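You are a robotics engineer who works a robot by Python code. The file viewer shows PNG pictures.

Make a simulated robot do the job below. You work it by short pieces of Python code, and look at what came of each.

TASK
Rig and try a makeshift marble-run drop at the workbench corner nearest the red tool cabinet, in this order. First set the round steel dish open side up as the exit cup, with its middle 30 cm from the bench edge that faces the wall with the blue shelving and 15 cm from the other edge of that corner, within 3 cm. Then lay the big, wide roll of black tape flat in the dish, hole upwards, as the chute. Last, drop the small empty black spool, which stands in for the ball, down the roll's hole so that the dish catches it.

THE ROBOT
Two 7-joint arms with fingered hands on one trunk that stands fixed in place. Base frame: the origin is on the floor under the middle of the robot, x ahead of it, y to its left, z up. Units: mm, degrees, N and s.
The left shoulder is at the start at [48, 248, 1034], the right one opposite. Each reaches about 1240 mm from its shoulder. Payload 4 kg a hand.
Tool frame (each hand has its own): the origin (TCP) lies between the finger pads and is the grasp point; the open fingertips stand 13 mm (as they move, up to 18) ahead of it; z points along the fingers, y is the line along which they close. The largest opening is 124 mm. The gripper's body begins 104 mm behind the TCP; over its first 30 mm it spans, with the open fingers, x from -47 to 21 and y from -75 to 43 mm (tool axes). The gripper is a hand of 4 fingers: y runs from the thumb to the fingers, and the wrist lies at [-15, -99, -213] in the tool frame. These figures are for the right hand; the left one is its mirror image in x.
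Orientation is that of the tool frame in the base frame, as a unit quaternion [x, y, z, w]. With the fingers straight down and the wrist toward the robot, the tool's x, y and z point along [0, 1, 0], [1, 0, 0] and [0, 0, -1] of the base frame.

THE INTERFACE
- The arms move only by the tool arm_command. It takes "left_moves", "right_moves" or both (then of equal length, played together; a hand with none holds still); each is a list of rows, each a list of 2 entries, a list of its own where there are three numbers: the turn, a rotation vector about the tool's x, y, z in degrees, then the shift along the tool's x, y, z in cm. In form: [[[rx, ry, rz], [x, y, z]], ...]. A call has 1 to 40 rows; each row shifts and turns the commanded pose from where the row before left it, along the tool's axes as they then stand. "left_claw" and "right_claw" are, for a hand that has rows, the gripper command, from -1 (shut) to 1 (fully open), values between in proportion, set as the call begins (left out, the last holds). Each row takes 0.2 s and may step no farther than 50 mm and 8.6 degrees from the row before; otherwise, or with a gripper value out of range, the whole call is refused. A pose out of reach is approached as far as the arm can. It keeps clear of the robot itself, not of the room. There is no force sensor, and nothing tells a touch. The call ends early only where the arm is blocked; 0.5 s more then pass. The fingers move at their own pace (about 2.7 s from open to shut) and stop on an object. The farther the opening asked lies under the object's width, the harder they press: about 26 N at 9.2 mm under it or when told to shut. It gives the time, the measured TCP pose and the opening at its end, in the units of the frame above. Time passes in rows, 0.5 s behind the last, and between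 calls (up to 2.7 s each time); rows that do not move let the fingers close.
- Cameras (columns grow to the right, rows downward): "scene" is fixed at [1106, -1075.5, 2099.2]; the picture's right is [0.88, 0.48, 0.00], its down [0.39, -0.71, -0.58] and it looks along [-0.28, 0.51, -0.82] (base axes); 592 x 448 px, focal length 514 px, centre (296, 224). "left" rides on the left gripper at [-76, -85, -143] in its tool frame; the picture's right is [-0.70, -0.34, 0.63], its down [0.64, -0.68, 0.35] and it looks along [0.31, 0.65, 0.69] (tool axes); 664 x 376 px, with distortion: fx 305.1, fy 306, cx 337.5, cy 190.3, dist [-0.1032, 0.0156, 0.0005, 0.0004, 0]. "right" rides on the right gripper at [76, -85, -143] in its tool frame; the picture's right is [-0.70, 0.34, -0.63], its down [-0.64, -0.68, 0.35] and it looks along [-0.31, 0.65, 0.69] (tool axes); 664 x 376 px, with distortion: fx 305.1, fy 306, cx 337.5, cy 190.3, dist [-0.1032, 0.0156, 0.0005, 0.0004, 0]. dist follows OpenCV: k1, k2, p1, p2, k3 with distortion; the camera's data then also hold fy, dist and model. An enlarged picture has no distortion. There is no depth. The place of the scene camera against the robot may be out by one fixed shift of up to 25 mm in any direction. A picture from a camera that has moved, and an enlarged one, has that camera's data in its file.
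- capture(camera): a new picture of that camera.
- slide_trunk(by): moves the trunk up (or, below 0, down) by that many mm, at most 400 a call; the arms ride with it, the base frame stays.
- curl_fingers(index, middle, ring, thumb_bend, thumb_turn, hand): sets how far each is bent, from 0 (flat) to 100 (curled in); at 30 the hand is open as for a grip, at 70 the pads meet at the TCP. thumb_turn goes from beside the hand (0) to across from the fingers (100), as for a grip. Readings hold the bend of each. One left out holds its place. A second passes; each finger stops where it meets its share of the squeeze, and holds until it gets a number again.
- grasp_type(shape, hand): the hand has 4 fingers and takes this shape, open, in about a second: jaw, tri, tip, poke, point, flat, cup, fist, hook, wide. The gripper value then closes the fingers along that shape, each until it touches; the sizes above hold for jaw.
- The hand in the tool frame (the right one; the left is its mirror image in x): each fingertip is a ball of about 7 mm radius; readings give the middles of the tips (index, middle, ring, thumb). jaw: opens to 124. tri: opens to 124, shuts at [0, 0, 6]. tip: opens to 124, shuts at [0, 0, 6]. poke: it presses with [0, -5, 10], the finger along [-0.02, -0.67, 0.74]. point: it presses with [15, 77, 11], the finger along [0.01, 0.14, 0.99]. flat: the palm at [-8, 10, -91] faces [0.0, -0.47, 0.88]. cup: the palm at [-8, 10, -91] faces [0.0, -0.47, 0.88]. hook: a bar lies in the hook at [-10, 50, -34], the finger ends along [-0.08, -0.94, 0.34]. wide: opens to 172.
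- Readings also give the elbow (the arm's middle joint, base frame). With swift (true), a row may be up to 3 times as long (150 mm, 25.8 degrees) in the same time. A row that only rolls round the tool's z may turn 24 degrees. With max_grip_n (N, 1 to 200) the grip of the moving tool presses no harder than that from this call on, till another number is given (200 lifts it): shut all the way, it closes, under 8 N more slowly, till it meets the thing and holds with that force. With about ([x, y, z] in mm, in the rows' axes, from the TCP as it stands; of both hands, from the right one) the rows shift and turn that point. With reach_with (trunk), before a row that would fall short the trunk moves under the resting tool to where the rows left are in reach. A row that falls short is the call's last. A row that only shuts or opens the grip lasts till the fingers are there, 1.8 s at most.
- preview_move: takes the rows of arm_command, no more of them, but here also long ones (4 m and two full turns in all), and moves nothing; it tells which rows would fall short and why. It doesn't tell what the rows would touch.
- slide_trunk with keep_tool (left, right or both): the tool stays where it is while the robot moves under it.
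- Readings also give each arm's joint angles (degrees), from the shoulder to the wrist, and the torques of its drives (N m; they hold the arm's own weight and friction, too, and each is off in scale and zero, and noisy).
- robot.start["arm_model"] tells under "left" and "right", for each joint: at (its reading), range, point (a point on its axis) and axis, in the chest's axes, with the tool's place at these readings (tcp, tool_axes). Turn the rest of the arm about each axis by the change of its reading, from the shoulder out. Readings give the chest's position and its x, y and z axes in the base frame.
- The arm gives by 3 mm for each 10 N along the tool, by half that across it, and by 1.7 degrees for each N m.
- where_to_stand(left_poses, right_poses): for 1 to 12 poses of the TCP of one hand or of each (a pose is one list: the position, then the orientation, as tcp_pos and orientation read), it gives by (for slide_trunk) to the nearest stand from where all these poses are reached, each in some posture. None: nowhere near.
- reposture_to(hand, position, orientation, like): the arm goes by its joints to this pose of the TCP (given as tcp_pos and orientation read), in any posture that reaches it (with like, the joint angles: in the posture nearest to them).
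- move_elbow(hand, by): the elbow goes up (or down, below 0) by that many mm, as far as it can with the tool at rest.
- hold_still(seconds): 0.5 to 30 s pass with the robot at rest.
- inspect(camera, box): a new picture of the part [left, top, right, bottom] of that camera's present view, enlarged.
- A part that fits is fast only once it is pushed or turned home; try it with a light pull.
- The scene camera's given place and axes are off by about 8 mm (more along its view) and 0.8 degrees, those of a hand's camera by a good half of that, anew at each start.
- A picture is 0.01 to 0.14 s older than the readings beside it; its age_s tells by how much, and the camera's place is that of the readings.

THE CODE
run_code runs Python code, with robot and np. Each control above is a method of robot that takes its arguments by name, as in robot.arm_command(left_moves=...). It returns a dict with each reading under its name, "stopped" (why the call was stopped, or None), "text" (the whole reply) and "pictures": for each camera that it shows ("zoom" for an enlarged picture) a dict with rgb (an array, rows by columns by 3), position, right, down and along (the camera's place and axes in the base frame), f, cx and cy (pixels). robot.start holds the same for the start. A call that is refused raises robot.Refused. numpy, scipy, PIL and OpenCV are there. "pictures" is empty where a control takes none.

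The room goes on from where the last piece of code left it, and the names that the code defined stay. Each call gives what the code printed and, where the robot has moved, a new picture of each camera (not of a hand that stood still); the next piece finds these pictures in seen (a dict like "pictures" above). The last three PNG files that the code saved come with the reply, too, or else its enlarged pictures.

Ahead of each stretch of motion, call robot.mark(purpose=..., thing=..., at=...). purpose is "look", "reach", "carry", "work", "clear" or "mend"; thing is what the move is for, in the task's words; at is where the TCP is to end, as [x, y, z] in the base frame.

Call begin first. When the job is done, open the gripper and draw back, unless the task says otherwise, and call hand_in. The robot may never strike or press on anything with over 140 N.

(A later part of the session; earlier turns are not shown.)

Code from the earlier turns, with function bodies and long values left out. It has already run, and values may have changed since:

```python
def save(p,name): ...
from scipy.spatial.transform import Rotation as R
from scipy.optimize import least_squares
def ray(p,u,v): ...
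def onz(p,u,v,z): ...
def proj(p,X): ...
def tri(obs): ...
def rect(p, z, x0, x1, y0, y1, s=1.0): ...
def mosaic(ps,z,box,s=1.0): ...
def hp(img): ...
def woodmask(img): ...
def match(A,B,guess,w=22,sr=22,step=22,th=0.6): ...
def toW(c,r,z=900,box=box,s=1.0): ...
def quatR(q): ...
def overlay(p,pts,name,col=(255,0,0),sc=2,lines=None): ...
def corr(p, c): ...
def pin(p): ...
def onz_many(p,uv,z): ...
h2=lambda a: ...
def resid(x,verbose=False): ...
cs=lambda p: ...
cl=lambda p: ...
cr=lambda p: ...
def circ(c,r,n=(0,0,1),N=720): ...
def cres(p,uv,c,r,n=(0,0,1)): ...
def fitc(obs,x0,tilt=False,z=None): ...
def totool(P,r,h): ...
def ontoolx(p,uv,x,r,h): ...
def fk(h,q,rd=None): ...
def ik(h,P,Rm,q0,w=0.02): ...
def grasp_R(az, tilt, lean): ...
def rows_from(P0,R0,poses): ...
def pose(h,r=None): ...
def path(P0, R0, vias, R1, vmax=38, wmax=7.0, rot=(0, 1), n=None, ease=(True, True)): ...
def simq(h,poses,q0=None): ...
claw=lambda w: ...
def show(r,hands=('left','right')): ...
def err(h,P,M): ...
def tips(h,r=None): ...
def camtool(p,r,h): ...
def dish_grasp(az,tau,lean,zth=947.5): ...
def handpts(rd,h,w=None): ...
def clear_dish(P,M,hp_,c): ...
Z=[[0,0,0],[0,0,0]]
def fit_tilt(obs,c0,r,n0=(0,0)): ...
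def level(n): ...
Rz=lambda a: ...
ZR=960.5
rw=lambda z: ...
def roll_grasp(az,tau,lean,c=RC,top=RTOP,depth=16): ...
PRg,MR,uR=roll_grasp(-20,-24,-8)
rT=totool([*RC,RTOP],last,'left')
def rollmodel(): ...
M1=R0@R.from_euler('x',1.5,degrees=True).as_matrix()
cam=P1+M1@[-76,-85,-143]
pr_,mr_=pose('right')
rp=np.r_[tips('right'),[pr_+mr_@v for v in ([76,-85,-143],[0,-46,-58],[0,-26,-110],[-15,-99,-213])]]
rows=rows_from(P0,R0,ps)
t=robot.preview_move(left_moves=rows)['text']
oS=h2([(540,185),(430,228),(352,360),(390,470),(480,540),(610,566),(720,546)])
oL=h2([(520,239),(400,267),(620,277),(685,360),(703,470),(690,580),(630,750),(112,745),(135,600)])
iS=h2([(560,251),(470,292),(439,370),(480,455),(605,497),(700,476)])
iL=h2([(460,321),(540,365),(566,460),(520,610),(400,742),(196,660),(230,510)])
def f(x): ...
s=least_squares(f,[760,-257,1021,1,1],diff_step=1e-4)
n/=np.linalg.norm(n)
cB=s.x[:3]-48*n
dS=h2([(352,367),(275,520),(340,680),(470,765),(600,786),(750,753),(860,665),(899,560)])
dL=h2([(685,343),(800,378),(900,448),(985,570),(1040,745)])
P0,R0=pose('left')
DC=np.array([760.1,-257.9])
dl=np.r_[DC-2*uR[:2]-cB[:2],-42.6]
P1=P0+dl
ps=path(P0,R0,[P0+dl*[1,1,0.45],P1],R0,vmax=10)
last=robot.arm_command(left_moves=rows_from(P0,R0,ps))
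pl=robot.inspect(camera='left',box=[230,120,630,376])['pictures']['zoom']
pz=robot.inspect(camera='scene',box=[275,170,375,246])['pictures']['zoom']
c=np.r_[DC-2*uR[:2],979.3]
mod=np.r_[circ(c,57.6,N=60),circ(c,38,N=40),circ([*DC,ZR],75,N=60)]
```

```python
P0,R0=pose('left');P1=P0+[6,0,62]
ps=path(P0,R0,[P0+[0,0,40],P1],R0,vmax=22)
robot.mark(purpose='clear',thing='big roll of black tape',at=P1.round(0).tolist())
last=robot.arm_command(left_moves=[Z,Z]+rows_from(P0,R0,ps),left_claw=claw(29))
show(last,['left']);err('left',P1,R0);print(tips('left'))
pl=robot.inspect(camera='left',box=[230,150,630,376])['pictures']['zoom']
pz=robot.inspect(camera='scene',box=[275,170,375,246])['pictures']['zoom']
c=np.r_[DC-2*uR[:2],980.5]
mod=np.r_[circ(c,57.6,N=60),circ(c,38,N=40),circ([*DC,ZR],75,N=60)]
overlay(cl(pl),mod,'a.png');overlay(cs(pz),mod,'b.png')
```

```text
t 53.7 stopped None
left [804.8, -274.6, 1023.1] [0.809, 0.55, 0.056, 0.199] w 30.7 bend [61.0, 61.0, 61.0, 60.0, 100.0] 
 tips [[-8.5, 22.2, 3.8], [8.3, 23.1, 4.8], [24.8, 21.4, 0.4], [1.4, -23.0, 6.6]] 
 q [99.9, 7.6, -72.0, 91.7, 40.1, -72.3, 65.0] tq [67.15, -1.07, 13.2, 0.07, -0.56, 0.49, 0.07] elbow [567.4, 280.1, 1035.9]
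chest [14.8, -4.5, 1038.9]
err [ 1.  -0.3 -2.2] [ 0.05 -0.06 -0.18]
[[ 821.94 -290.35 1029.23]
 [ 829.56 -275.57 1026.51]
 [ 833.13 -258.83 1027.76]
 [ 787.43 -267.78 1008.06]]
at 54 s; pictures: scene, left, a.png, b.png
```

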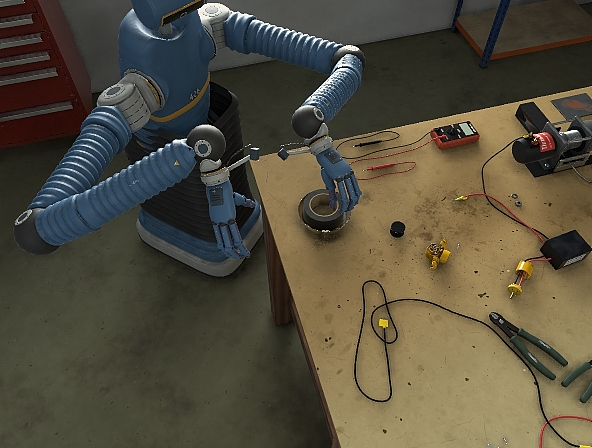

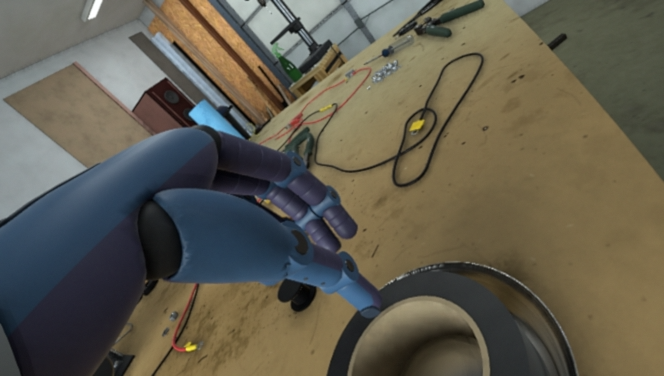

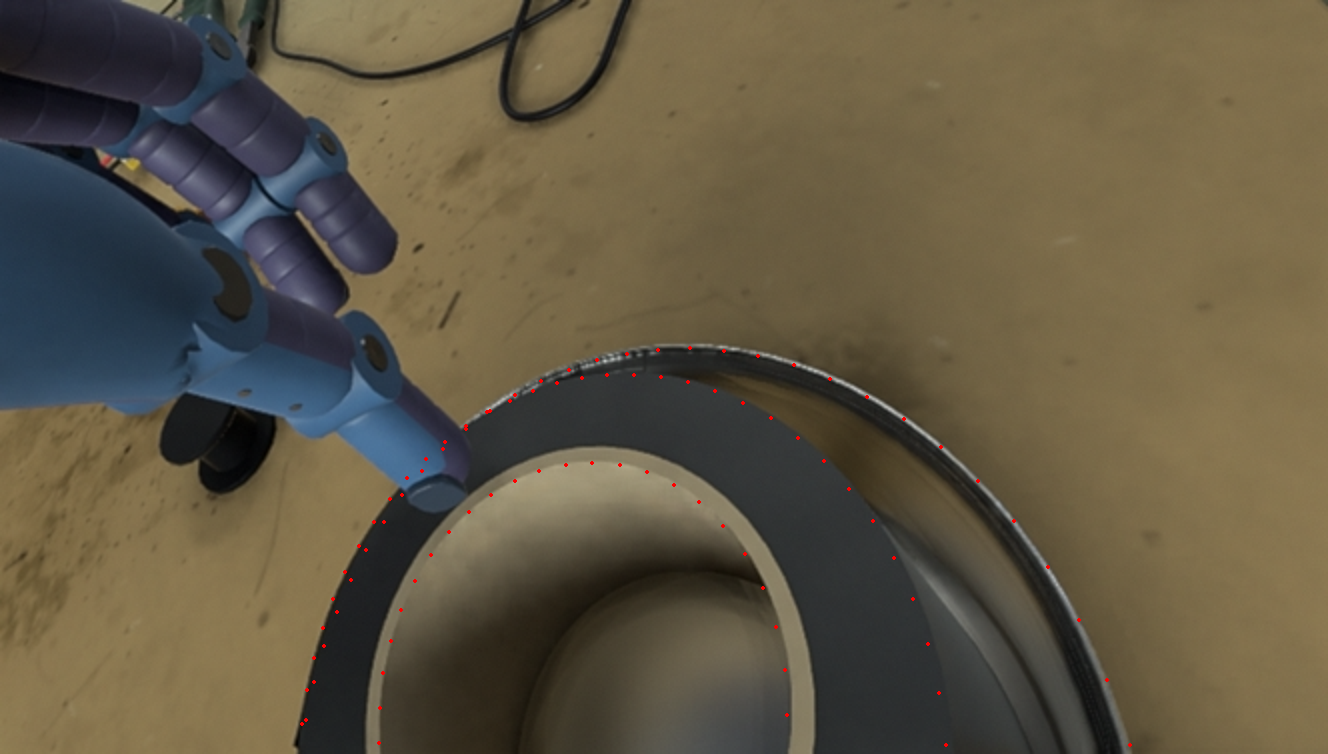

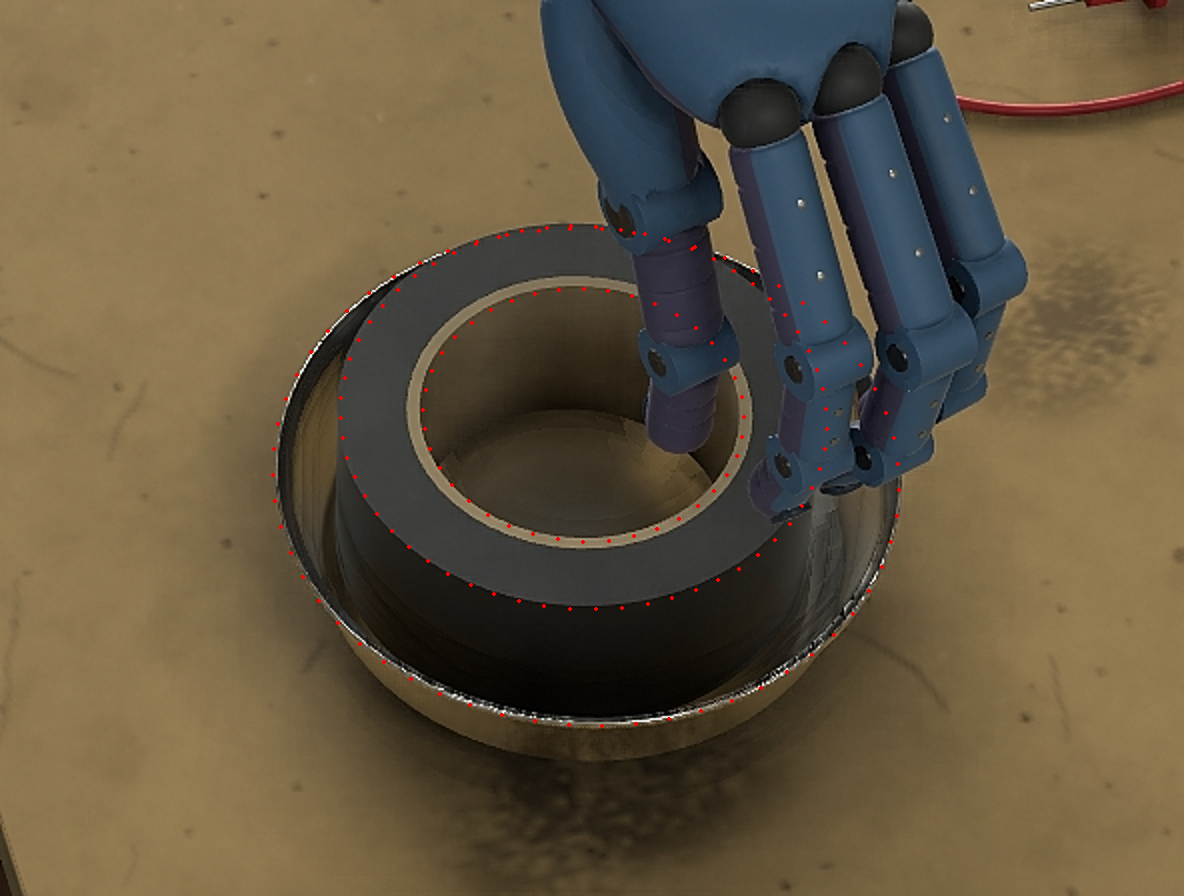

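```python
oS=h2([(570,223),(450,250),(336,410),(380,520),(480,587),(600,605),(720,577)])
oL=h2([(630,371),(480,415),(760,408),(870,510),(925,620),(948,750),(297,745),(345,565)])
iS=h2([(570,286),(470,317),(420,410),(470,502),(585,538),(700,500),(740,410)])
iL=h2([(595,460),(480,502),(700,500),(770,590),(792,720),(380,700),(410,585)])
s=least_squares(f,[758,-257,981,1,1],diff_step=1e-4);print(s.x,np.sqrt(np.mean(s.fun**2)))
HC=s.x[:2].copy();HT=s.x[2]
SC=np.array([963.1,-201.3])
MS=grasp_R(-15,-6,0);uS=np.array([np.cos(np.radians(-15)),np.sin(np.radians(-15)),0])
PSg=np.r_[SC,0]-uS*4.8;PSg[2]=931.7-(MS@[0,-29,7.3])[2]
PSg[:2]-=(MS@[0.5,0,6])[:2]
for w in (43,62):
  for nme,t in (('ix',[-8,6.5+w/2,5]),('mid',[9,6.5+w/2,5]),('ring',[25,7+w/2,0]),('th',[0,-7.5-w/2,7.3])):
    x=PSg+MS@np.array(t);print(w,nme,x,'r',np.linalg.norm(x[:2]-SC).round(1))
P0,R0=pose('left');PRE=PSg+[0,0,42]
ps=path(P0,R0,[P0+[75,35,15],PRE+[-5,-2,45],PRE],MS,vmax=30,rot=(0,0.8))
for P,M in ps:
    th=P+M@[0,-38,7];print(P.round(0),'thumb',th.round(0),'r',np.linalg.norm(th[:2]-DC).round())
rows=rows_from(P0,R0,ps);simq('left',ps)
print(robot.preview_move(left_moves=rows_from(P0,R0,ps+[(PSg,MS),(PSg+[0,0,80],MS),(PSg+np.r_[HC-SC,68],MS)]))['text'])
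```

```text
[ 757.48 -257.65  981.74    0.05   -0.19] 0.2232578643367115
43 ix [ 983.06 -215.45  939.95] r 24.5
43 mid [ 987.46 -199.03  939.95] r 24.5
43 ring [ 991.58 -183.57  944.97] r 33.5
43 th [ 930.61 -193.11  931.7 ] r 33.5
62 ix [ 992.19 -217.89  940.94] r 33.5
62 mid [ 996.59 -201.47  940.94] r 33.5
62 ring [1000.7  -186.01  945.96] r 40.6
62 th [ 921.48 -190.67  930.71] r 43.0
[ 811. -272. 1024.] thumb [ 780. -262. 1004.] r 20.0
[ 829. -263. 1027.] thumb [ 797. -253. 1007.] r 37.0
[ 852. -252. 1029.] thumb [ 819. -242. 1011.] r 61.0
[ 875. -241. 1030.] thumb [ 841. -231. 1014.] r 85.0
[ 898. -230. 1028.] thumb [ 863. -220. 1014.] r 110.0
[ 921. -219. 1022.] thumb [ 885. -209. 1010.] r 135.0
[ 941. -208. 1012.] thumb [ 906. -199. 1001.] r 157.0
[ 953. -202.  998.] thumb [ 918. -193.  987.] r 170.0
[ 957. -201.  988.] thumb [ 921. -191.  977.] r 175.0
[ 958. -200.  984.] thumb [ 922. -191.  973.] r 175.0
0 [ 811. -272. 1024.] [100.   8. -72.  91.  41. -72.  64.] 0.0 elb [ 575.  277. 1034.]
3 [ 875. -241. 1030.] [103.   5. -72.  78.  50. -75.  55.] 0.0 elb [ 575.  257. 1062.]
6 [ 941. -208. 1012.] [105.   2. -73.  62.  56. -76.  45.] 0.0 elb [ 573.  222. 1077.]
9 [ 958. -200.  984.] [104.   2. -75.  61.  56. -73.  44.] 0.0 elb [ 574.  225. 1064.]
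every row is in reach
left fingertips at the last pose, as now bent (base frame): [[772.0, -270.0, 1007.0], [776.0, -253.0, 1006.0], [780.0, -238.0, 1011.0], [731.0, -249.0, 1000.0]]
at 54 s; pictures: scene
```

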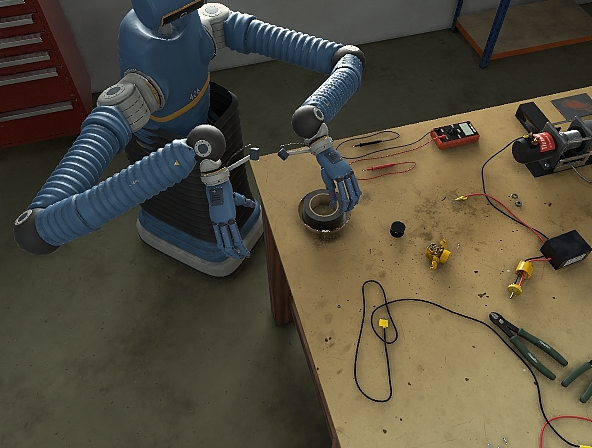

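```python
robot.mark(purpose='reach',thing='small empty black spool',at=PSg.round(0).tolist())
last=robot.arm_command(left_moves=rows,left_claw=claw(62))
show(last,['left']);err('left',PRE,MS);print(tips('left'))
pl=robot.inspect(camera='left',box=[250,170,530,376])['pictures']['zoom']
pz=robot.inspect(camera='scene',box=[355,180,445,248])['pictures']['zoom']
mod=np.r_[circ([*SC,944.9],20,N=24),circ([*SC,920.4],20,N=24),tips('left')]
overlay(cl(pl),mod,'a.png');overlay(cs(pz),mod,'b.png')
```

```text
t 56.1 stopped None
left [957.3, -200.7, 983.9] [0.793, 0.607, 0.031, 0.044] w 62.8 bend [50.0, 50.0, 50.0, 49.0, 100.0] 
 tips [[-8.7, 38.0, 5.5], [8.6, 38.0, 5.0], [25.6, 39.1, 0.3], [0.1, -38.6, 6.0]] 
 q [102.7, 1.7, -72.7, 61.3, 53.8, -73.9, 43.9] tq [76.41, 0.79, 11.25, 1.38, -0.31, 0.41, 0.09] elbow [569.0, 231.3, 1064.1]
chest [15.2, -4.8, 1039.2]
err [-0.43 -0.32 -0.09] [-0.17 -0.26  0.12]
[[ 992.06 -219.13  982.55]
 [ 996.53 -202.42  982.97]
 [1001.55 -186.14  987.69]
 [ 920.89 -190.78  973.79]]
at 56 s; pictures: scene, left, a.png, b.png
```

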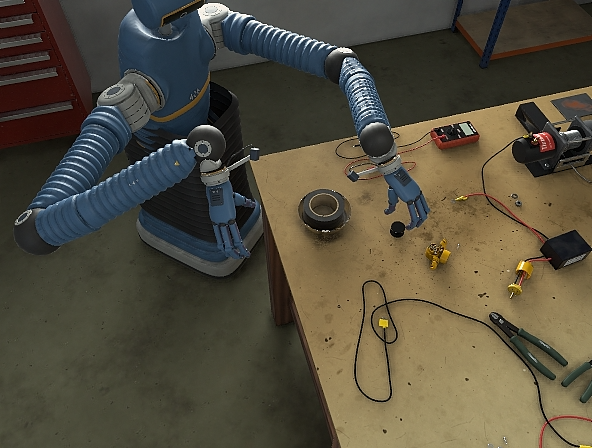

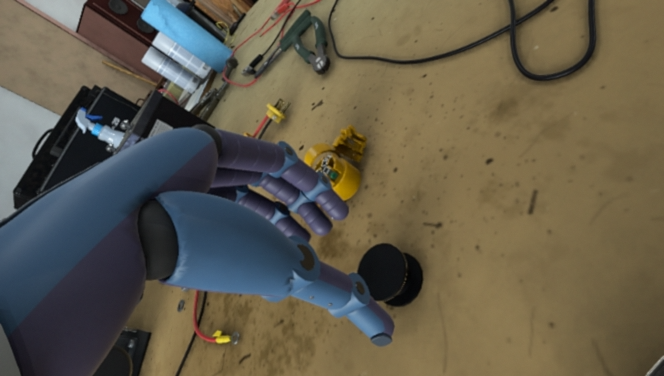

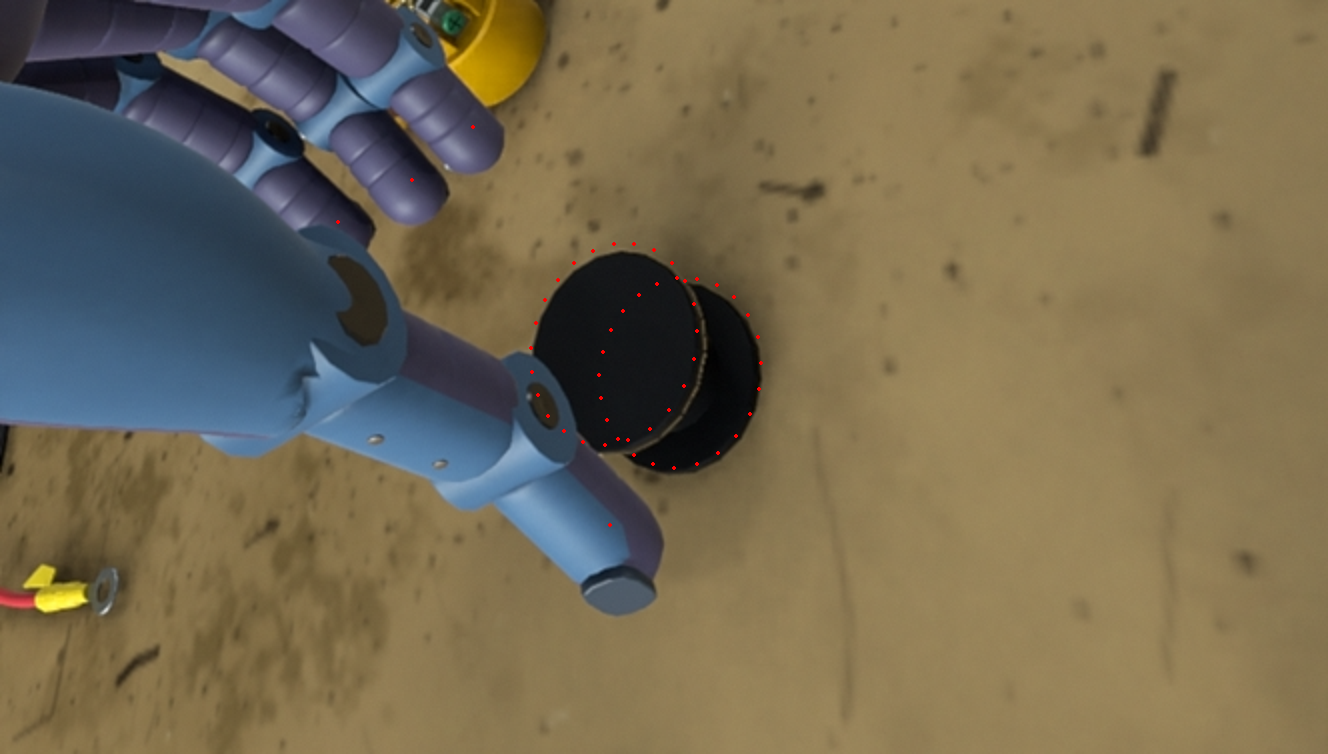

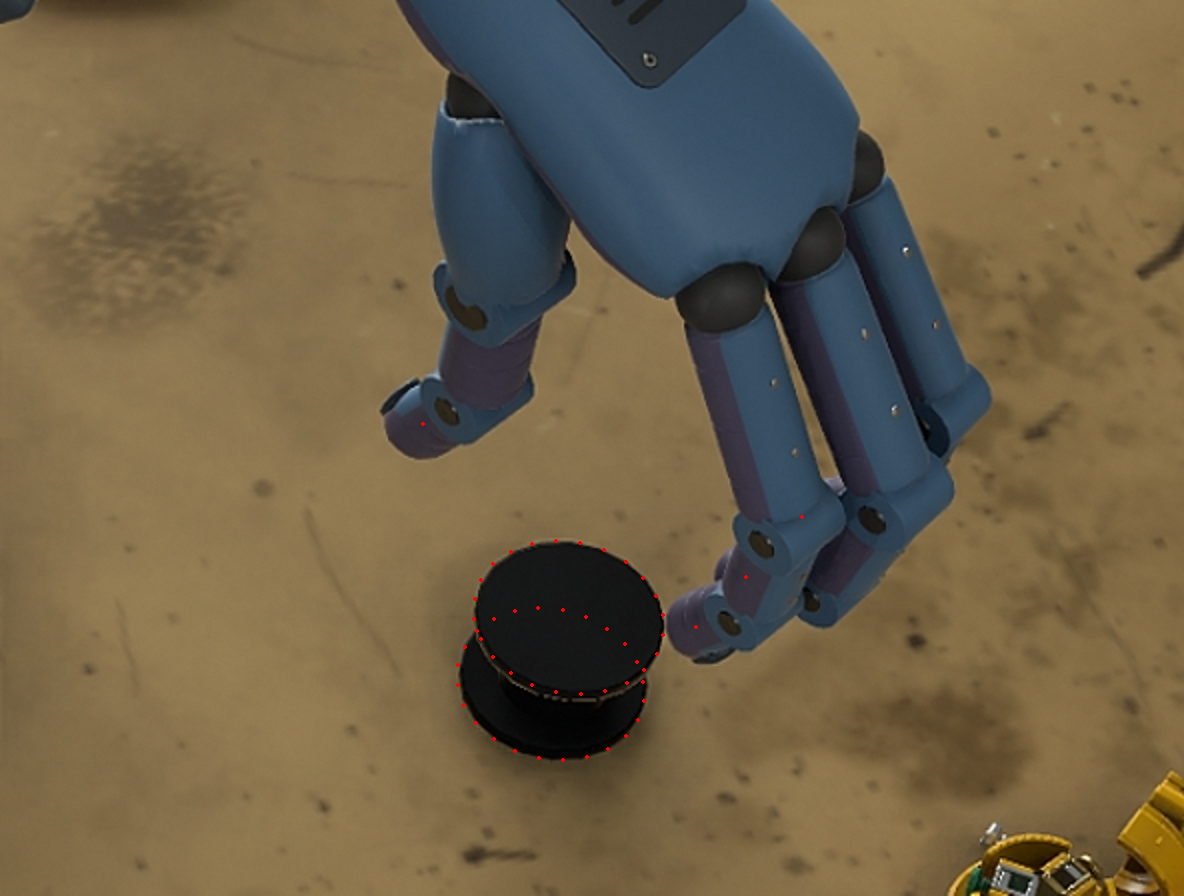

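```python
P0,R0=pose('left')
P1=PSg+[0,0,-0.7]
ps=path(P0,R0,[P1+[0,0,20],P1],MS,vmax=13)
last=robot.arm_command(left_moves=rows_from(P0,R0,ps))
show(last,['left']);err('left',P1,MS);print(tips('left'))
if last['stopped'] is None and np.linalg.norm(pose('left')[0]-P1)<3.5:
    last=robot.arm_command(left_moves=[Z],left_claw=claw(30),max_grip_n=12)
    show(last,['left']);T=tips('left');print(T,np.linalg.norm(T[:,:2]-SC,axis=1))
pl=robot.inspect(camera='left',box=[250,170,450,320])['pictures']['zoom']
pz=robot.inspect(camera='scene',box=[365,197,435,250])['pictures']['zoom']
mod=np.r_[circ([*SC,944.9],20,N=24),circ([*SC,920.4],20,N=24),tips('left')]
overlay(cl(pl),mod,'a.png');overlay(cs(pz),mod,'b.png')
```

```text
t 57.7 stopped None
left [957.0, -199.1, 939.9] [0.793, 0.607, 0.032, 0.039] w 62.8 bend [50.0, 50.0, 50.0, 49.0, 100.0] 
 tips [[-8.7, 38.0, 5.5], [8.6, 38.0, 5.0], [25.6, 39.1, 0.3], [0.1, -38.6, 6.0]] 
 q [100.4, 2.2, -74.3, 62.3, 52.4, -72.4, 45.1] tq [76.72, -0.21, 11.95, 1.02, -0.22, 0.51, -0.02] elbow [570.2, 233.5, 1042.3]
chest [15.1, -4.7, 1039.4]
err [-0.73  1.28 -1.39] [0.22 0.18 0.15]
[[ 991.76 -217.5   938.23]
 [ 996.23 -200.79  938.78]
 [1001.26 -184.56  943.63]
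 [ 920.55 -189.11  930.04]]
t 58.8 stopped None
left [957.1, -198.9, 940.2] [0.794, 0.606, 0.031, 0.039] w 36.1 bend [60.0, 59.0, 61.0, 58.0, 100.0] 
 tips [[-8.7, 22.6, 4.1], [9.4, 25.2, 4.3], [24.7, 22.4, -0.4], [1.1, -25.6, 6.4]] 
 q [100.4, 2.2, -74.3, 62.3, 52.4, -72.4, 45.1] tq [77.16, -0.99, 11.9, 0.71, -0.34, 0.41, 0.04] elbow [570.2, 233.5, 1042.3]
chest [15.1, -4.7, 1039.4]
[[ 976.89 -213.33  938.35]
 [ 984.18 -196.56  938.45]
 [ 985.07 -180.95  942.87]
 [ 933.44 -191.27  931.29]] [18.3  21.61 29.95 31.31]
at 59 s; pictures: scene, left, a.png, b.png
```

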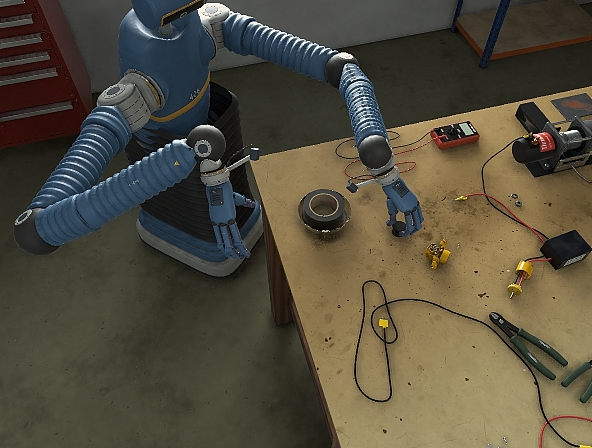

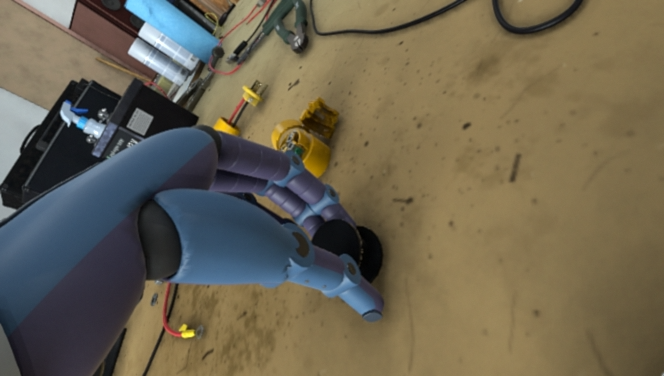

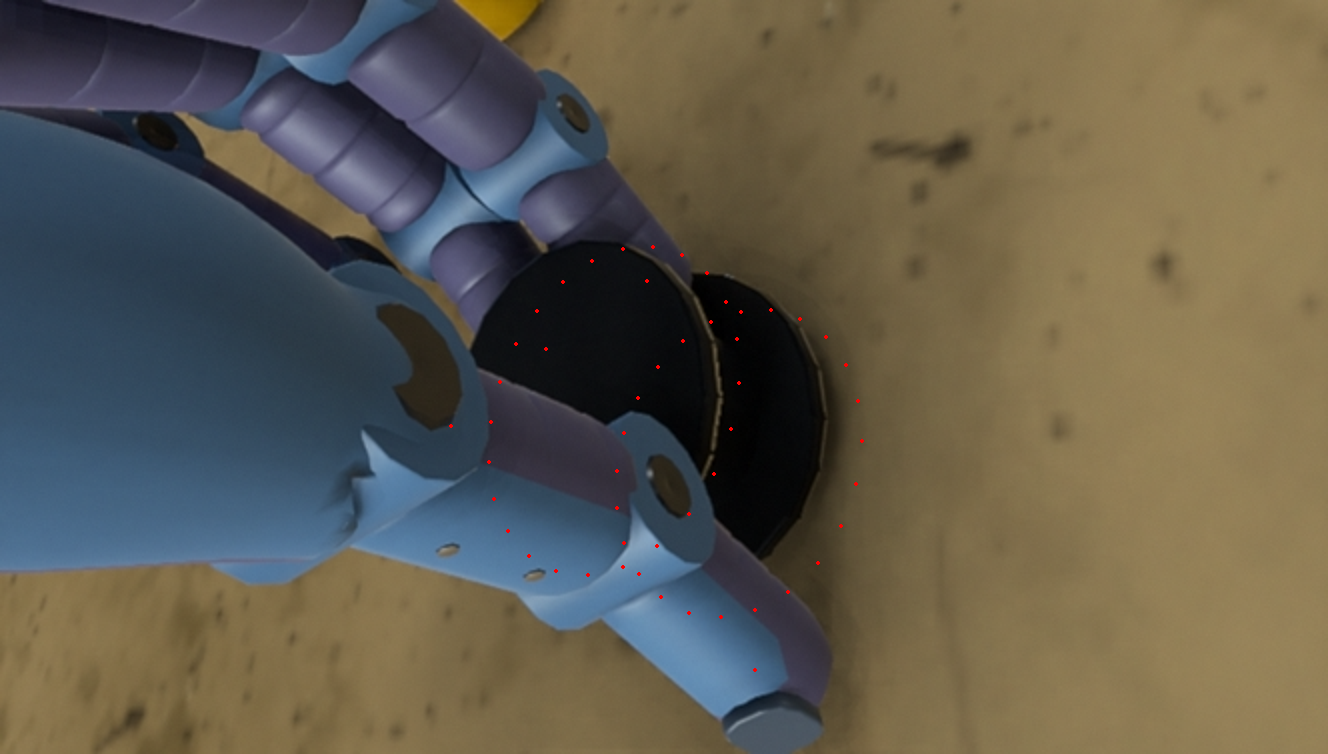

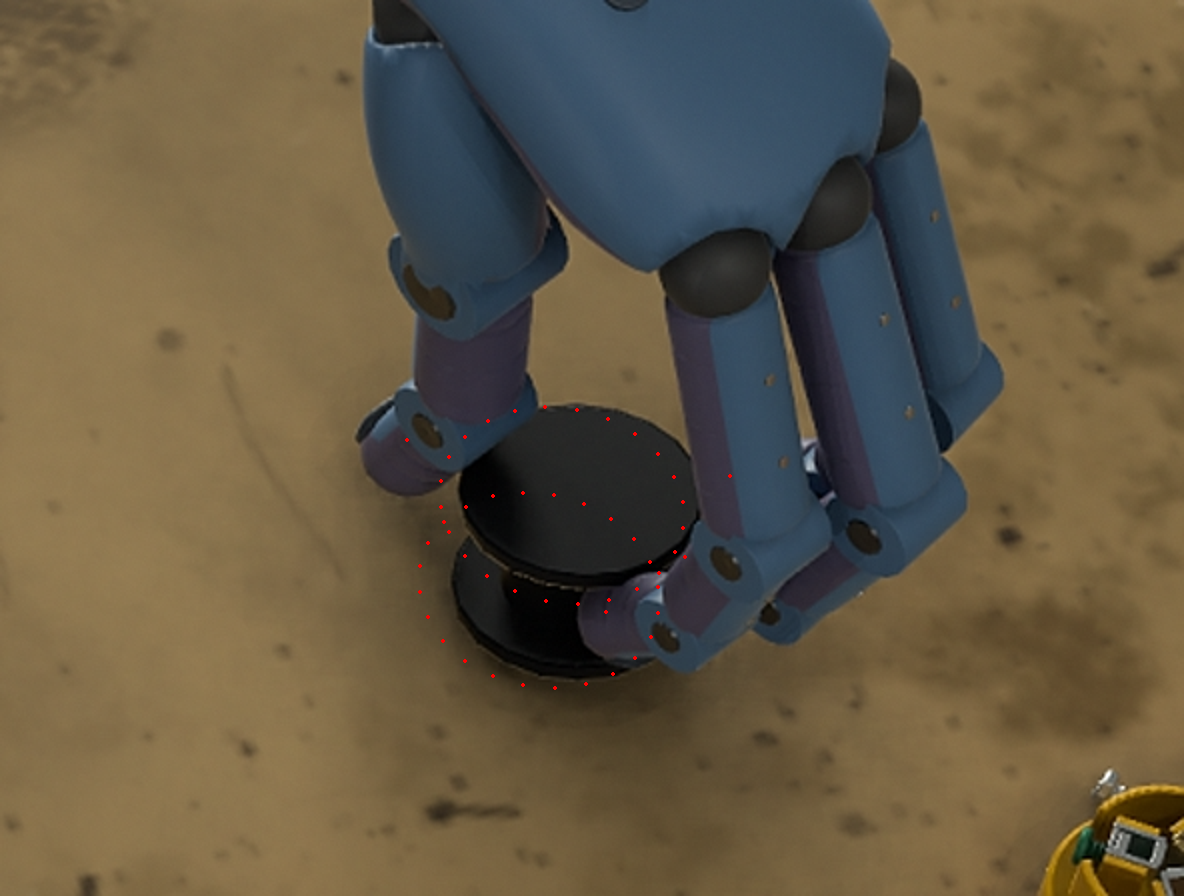

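```python
P0,R0=pose('left');P1=P0+[-6,-2,34]
ps=path(P0,R0,[P0+[0,0,18],P1],R0,vmax=15)
robot.mark(purpose='carry',thing='small empty black spool',at=(P0+np.r_[HC-SC,65]).round(0).tolist())
last=robot.arm_command(left_moves=rows_from(P0,R0,ps))
show(last,['left'])
pl=robot.inspect(camera='left',box=[250,170,450,320])['pictures']['zoom']
pz=robot.inspect(camera='scene',box=[365,190,435,243])['pictures']['zoom']
overlay(cl(pl),tips('left'),'a.png');overlay(cs(pz),tips('left'),'b.png')
```

```text
t 60.3 stopped None
left [952.5, -201.3, 974.2] [0.794, 0.606, 0.031, 0.039] w 33.2 bend [60.0, 60.0, 64.0, 58.0, 100.0] 
 tips [[-9.5, 21.5, 5.4], [9.3, 23.0, 5.0], [24.9, 17.4, 0.0], [0.2, -24.4, 8.0]] 
 q [102.1, 1.9, -72.8, 62.4, 53.2, -74.5, 44.5] tq [76.67, 0.64, 11.71, 1.35, -0.29, 0.38, 0.06] elbow [568.6, 232.0, 1058.3]
chest [15.1, -4.7, 1039.4]
at 60 s; pictures: scene, left, a.png, b.png
```

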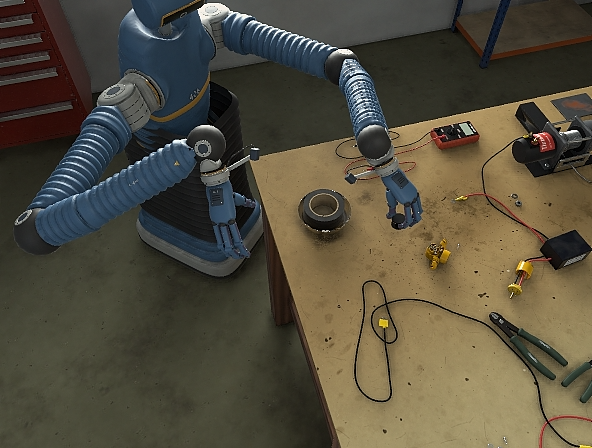

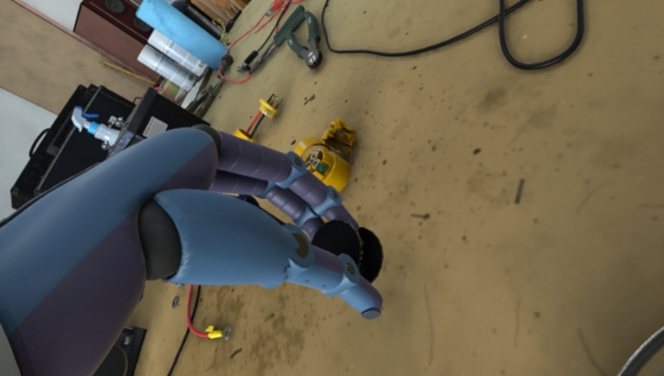

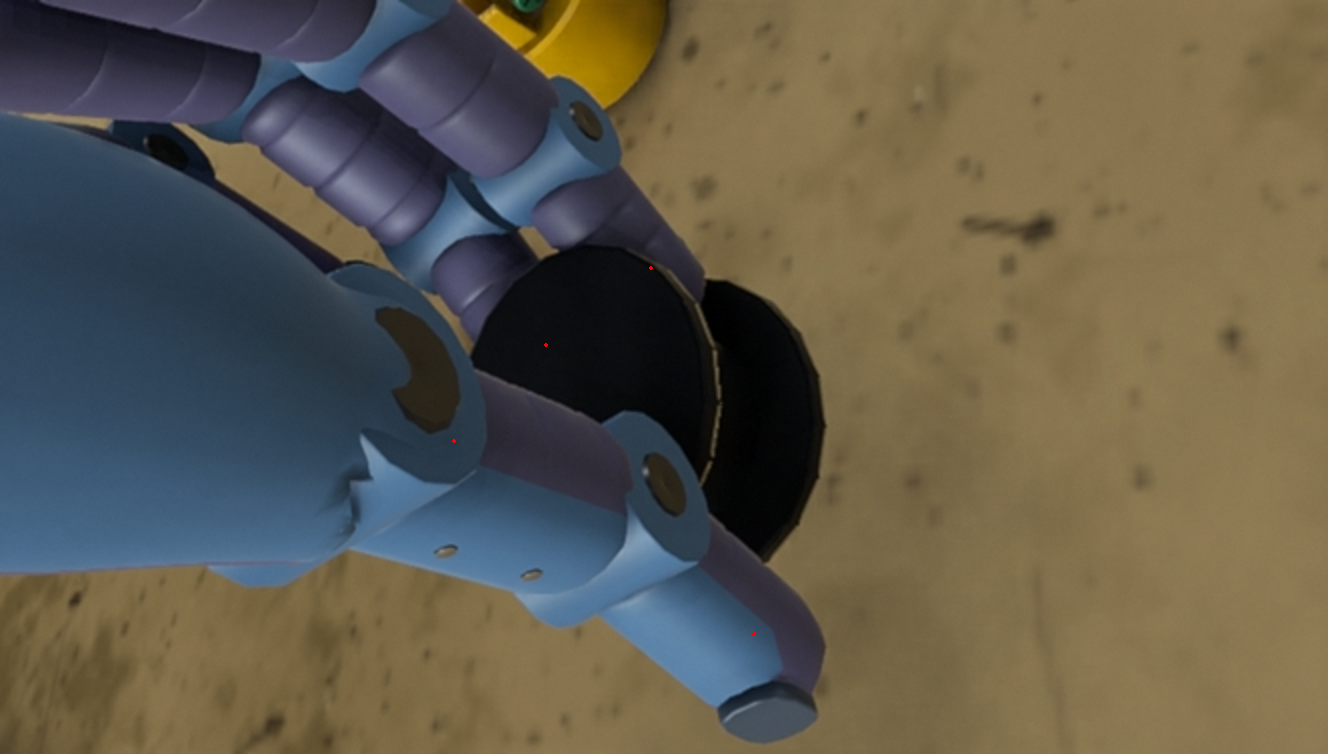

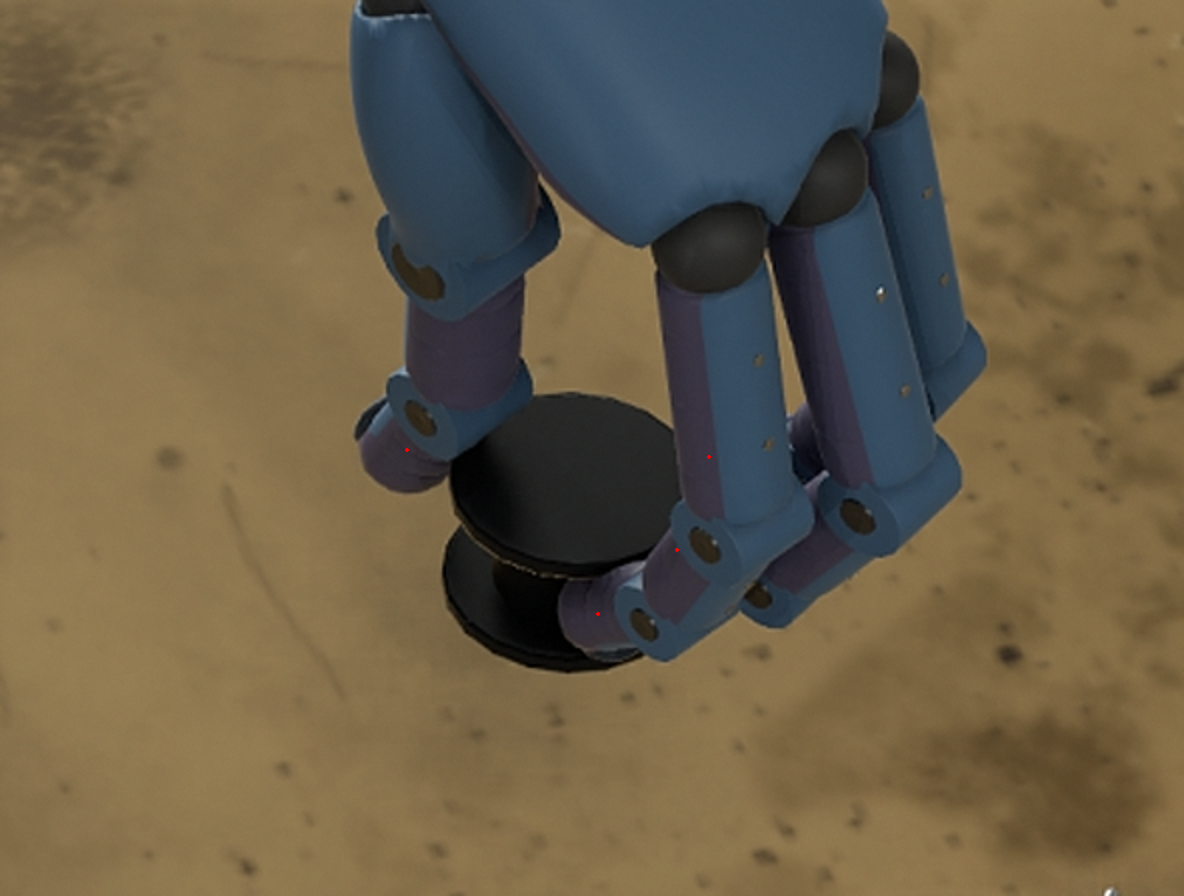

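```python
tS=h2([(570,393),(670,426),(452,475),(490,537),(570,565)]);tL=h2([(600,245),(520,280),(478,340),(680,292),(714,380),(700,470)])
bS=h2([(570,672),(480,645),(446,598),(630,660)]);bL=h2([(800,335),(825,425),(800,522),(768,558)])
def g(x):
    n=np.array([x[3]/100,x[4]/100,1]);n/=np.linalg.norm(n);c=x[:3]
    return np.concatenate([cres(cs(pz),tS,c+12.3*n,19.9,n),cres(cl(pl),tL,c+12.3*n,19.9,n),cres(cs(pz),bS,c-12.3*n,19.9,n),cres(cl(pl),bL,c-12.3*n,19.9,n)])
s=least_squares(g,[960,-201,968,1,1],diff_step=1e-4);print(s.x,np.sqrt(np.mean(s.fun**2)))
sT=totool(s.x[:3],last,'left');print('in tool',sT)
P0,R0=pose('left');P1=np.r_[HC+1.0*uS[:2],HT+12.3+6]-R0@sT
ps=path(P0,R0,[P0+[-25,-7,45],P1+[30,8,34],P1],R0,vmax=26)
for P,M in ps:
    c=P+M@sT;th=P+M@[0,-24.4,8];print(P.round(0),'r',round(np.linalg.norm(c[:2]-HC)),'bottom',round(c[2]-12.3),'thumb r',round(np.linalg.norm(th[:2]-HC)),round(th[2]-7))
rows=rows_from(P0,R0,ps);t=robot.preview_move(left_moves=rows)['text'];print(t)
cam=P1+R0@[-76,-85,-143];print('cam',cam,np.linalg.norm(rp-cam,axis=1))
assert 'every row is in reach' in t and np.linalg.norm(rp-cam,axis=1).min()>90 and np.sqrt(np.mean(s.fun**2))<1.5 and np.linalg.norm(sT-[0,6,6])<9
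robot.mark(purpose='carry',thing='small empty black spool',at=P1.round(0).tolist())
last=robot.arm_command(left_moves=rows)
show(last,['left']);err('left',P1,R0)
pl=robot.inspect(camera='left',box=[230,150,530,376])['pictures']['zoom']
pz=robot.inspect(camera='scene',box=[280,170,370,238])['pictures']['zoom']
mod=np.r_[circ([*HC,HT],38,N=48),circ([*HC,HT+6],20,N=24),circ([*HC,HT+30.6],20,N=24)]
overlay(cl(pl),mod,'a.png');overlay(cs(pz),mod,'b.png')
```

```text
[ 960.32 -200.41  967.24  -17.04    8.96] 0.4005142679787889
in tool [2.91 6.58 7.65]
[ 949. -202.  979.] r 207 bottom 960 thumb r 180 962
[ 936. -206.  991.] r 193 bottom 972 thumb r 166 974
[ 915. -212. 1003.] r 172 bottom 984 thumb r 145 985
[ 893. -218. 1011.] r 149 bottom 992 thumb r 122 994
[ 870. -225. 1017.] r 125 bottom 998 thumb r 98 1000
[ 847. -232. 1021.] r 101 bottom 1002 thumb r 74 1004
[ 824. -238. 1023.] r 77 bottom 1004 thumb r 50 1006
[ 800. -245. 1023.] r 52 bottom 1004 thumb r 27 1006
[ 778. -251. 1020.] r 29 bottom 1001 thumb r 13 1003
[ 762. -256. 1015.] r 12 bottom 996 thumb r 20 998
[ 753. -258. 1009.] r 3 bottom 990 thumb r 28 992
[ 751. -259. 1007.] r 1 bottom 988 thumb r 30 990
every row is in reach
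left fingertips at the last pose, as now bent (base frame): [[770.0, -275.0, 1004.0], [776.0, -258.0, 1004.0], [773.0, -240.0, 1008.0], [729.0, -253.0, 996.0]]
cam [ 635.21 -306.3  1140.68] [256.93 260.05 265.37 126.79 164.96 154.05 192.5  227.88]
t 63.2 stopped None
left [751.4, -260.5, 1005.8] [0.794, 0.606, 0.031, 0.039] w 32.3 bend [60.0, 59.0, 64.0, 59.0, 100.0] 
 tips [[-8.4, 22.1, 4.5], [9.3, 23.0, 5.0], [24.9, 17.4, 0.0], [-0.2, -23.7, 8.3]] 
 q [104.0, 3.6, -73.4, 89.1, 52.9, -90.2, 65.1] tq [67.9, 0.38, 13.62, -1.51, -0.36, 0.17, 0.02] elbow [568.4, 247.3, 1075.6]
chest [14.5, -4.2, 1038.9]
err [ 0.77 -1.7  -1.19] [0. 0. 0.]
at 63 s; pictures: scene, left, a.png, b.png
```

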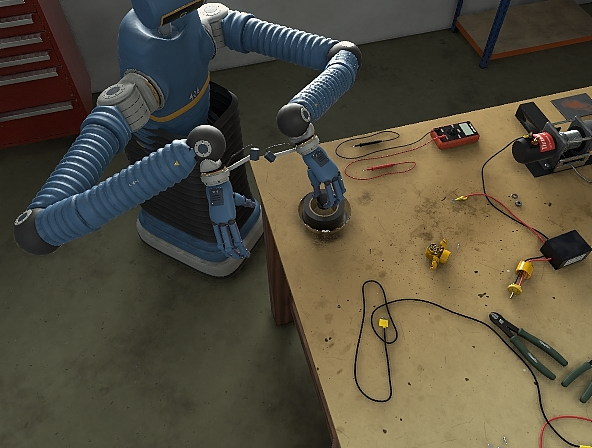

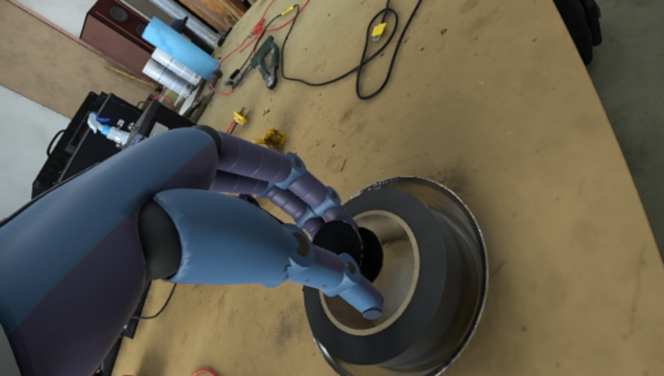

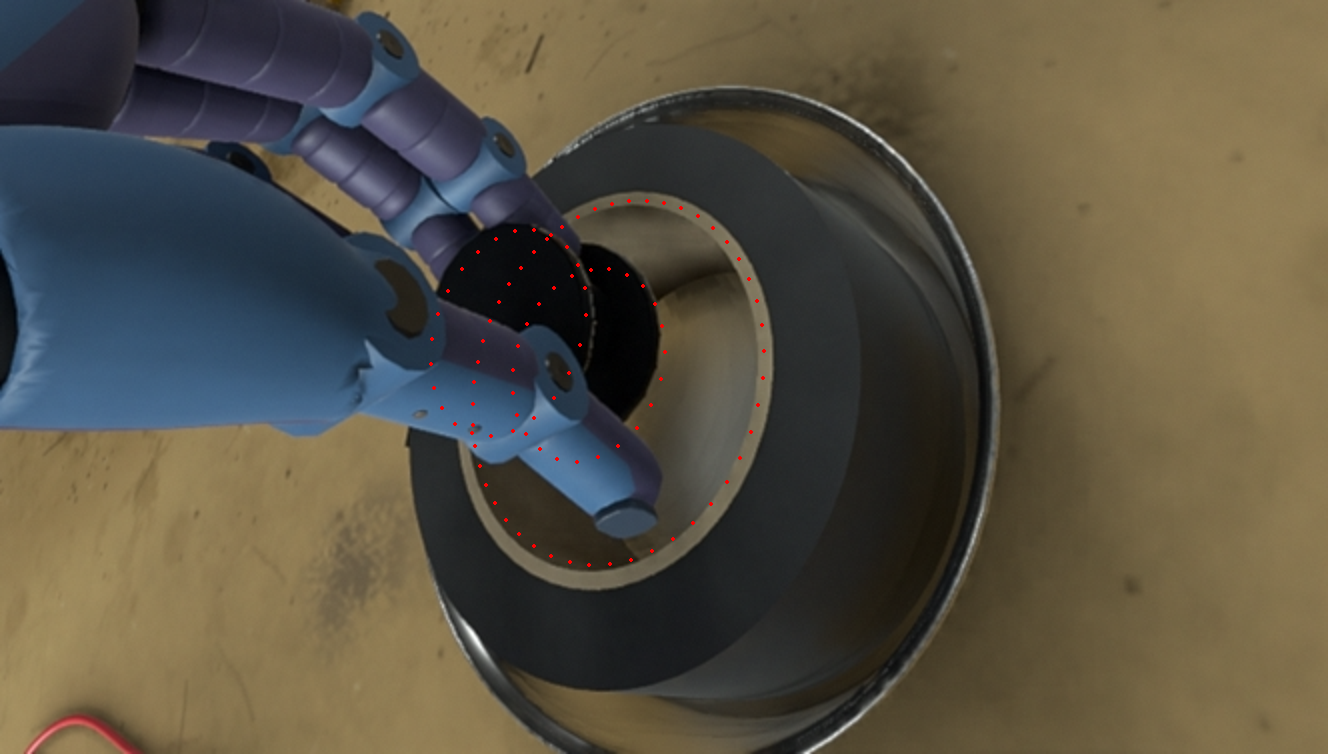

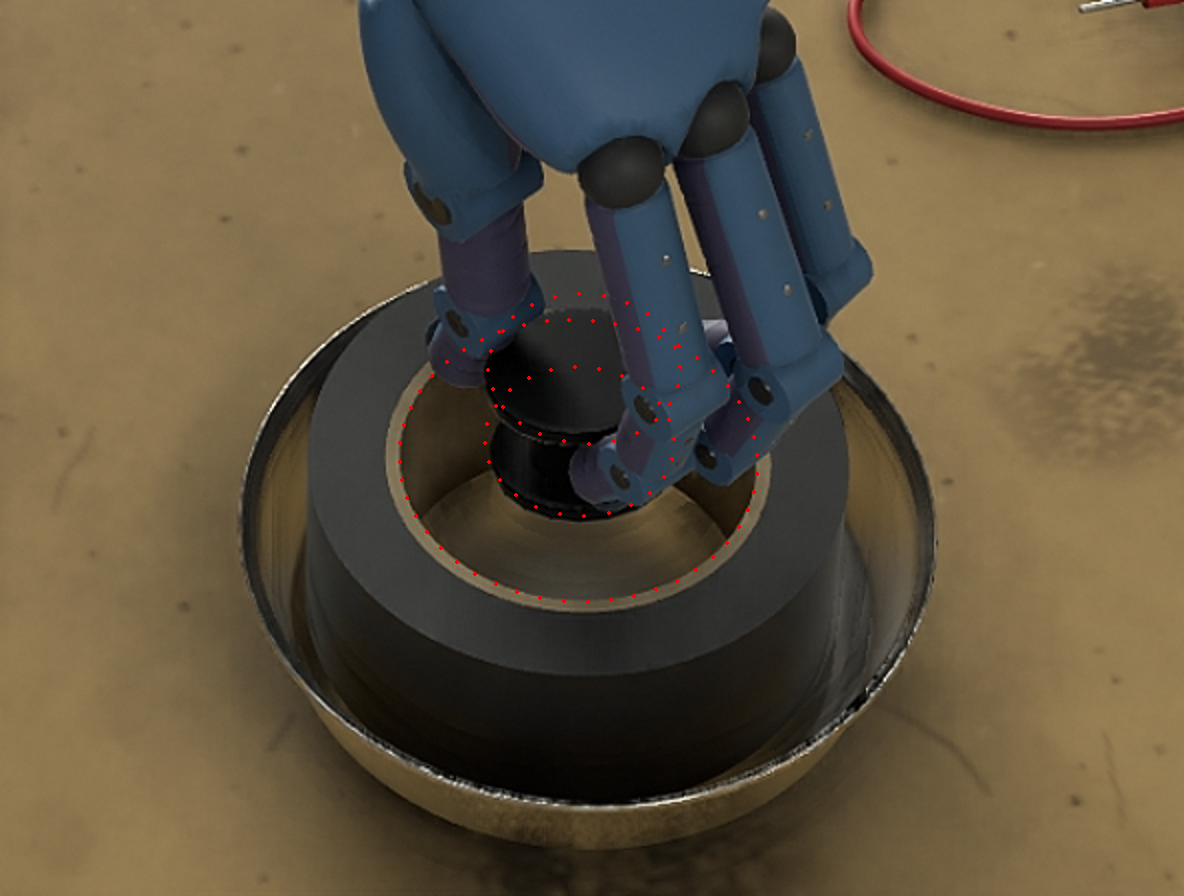

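```python
robot.mark(purpose='work',thing='small empty black spool',at=pose('left')[0].round(0).tolist())
last=robot.arm_command(left_moves=[Z],left_claw=claw(66))
show(last,['left']);print(tips('left'))
pl=robot.inspect(camera='left',box=[230,150,530,376])['pictures']['zoom']
pz=robot.inspect(camera='scene',box=[280,170,370,238])['pictures']['zoom']
overlay(cl(pl),None,'a.png');overlay(cs(pz),None,'b.png')
```

```text
t 64.7 stopped None
left [751.4, -260.5, 1006.1] [0.794, 0.606, 0.031, 0.039] w 67.3 bend [49.0, 49.0, 49.0, 48.0, 100.0] 
 tips [[-8.1, 40.1, 5.9], [9.3, 40.6, 4.6], [24.4, 40.4, -0.4], [0.6, -41.0, 6.3]] 
 q [104.0, 3.6, -73.4, 89.1, 52.9, -90.2, 65.1] tq [67.2, -0.47, 13.33, -1.13, -0.5, 0.07, -0.05] elbow [568.4, 247.3, 1075.6]
chest [14.4, -4.2, 1038.9]
[[ 788.32 -278.99 1004.2 ]
 [ 793.26 -262.3  1005.58]
 [ 796.57 -247.56 1010.57]
 [ 712.82 -249.31  995.75]]
at 65 s; pictures: scene, left, a.png, b.png
```

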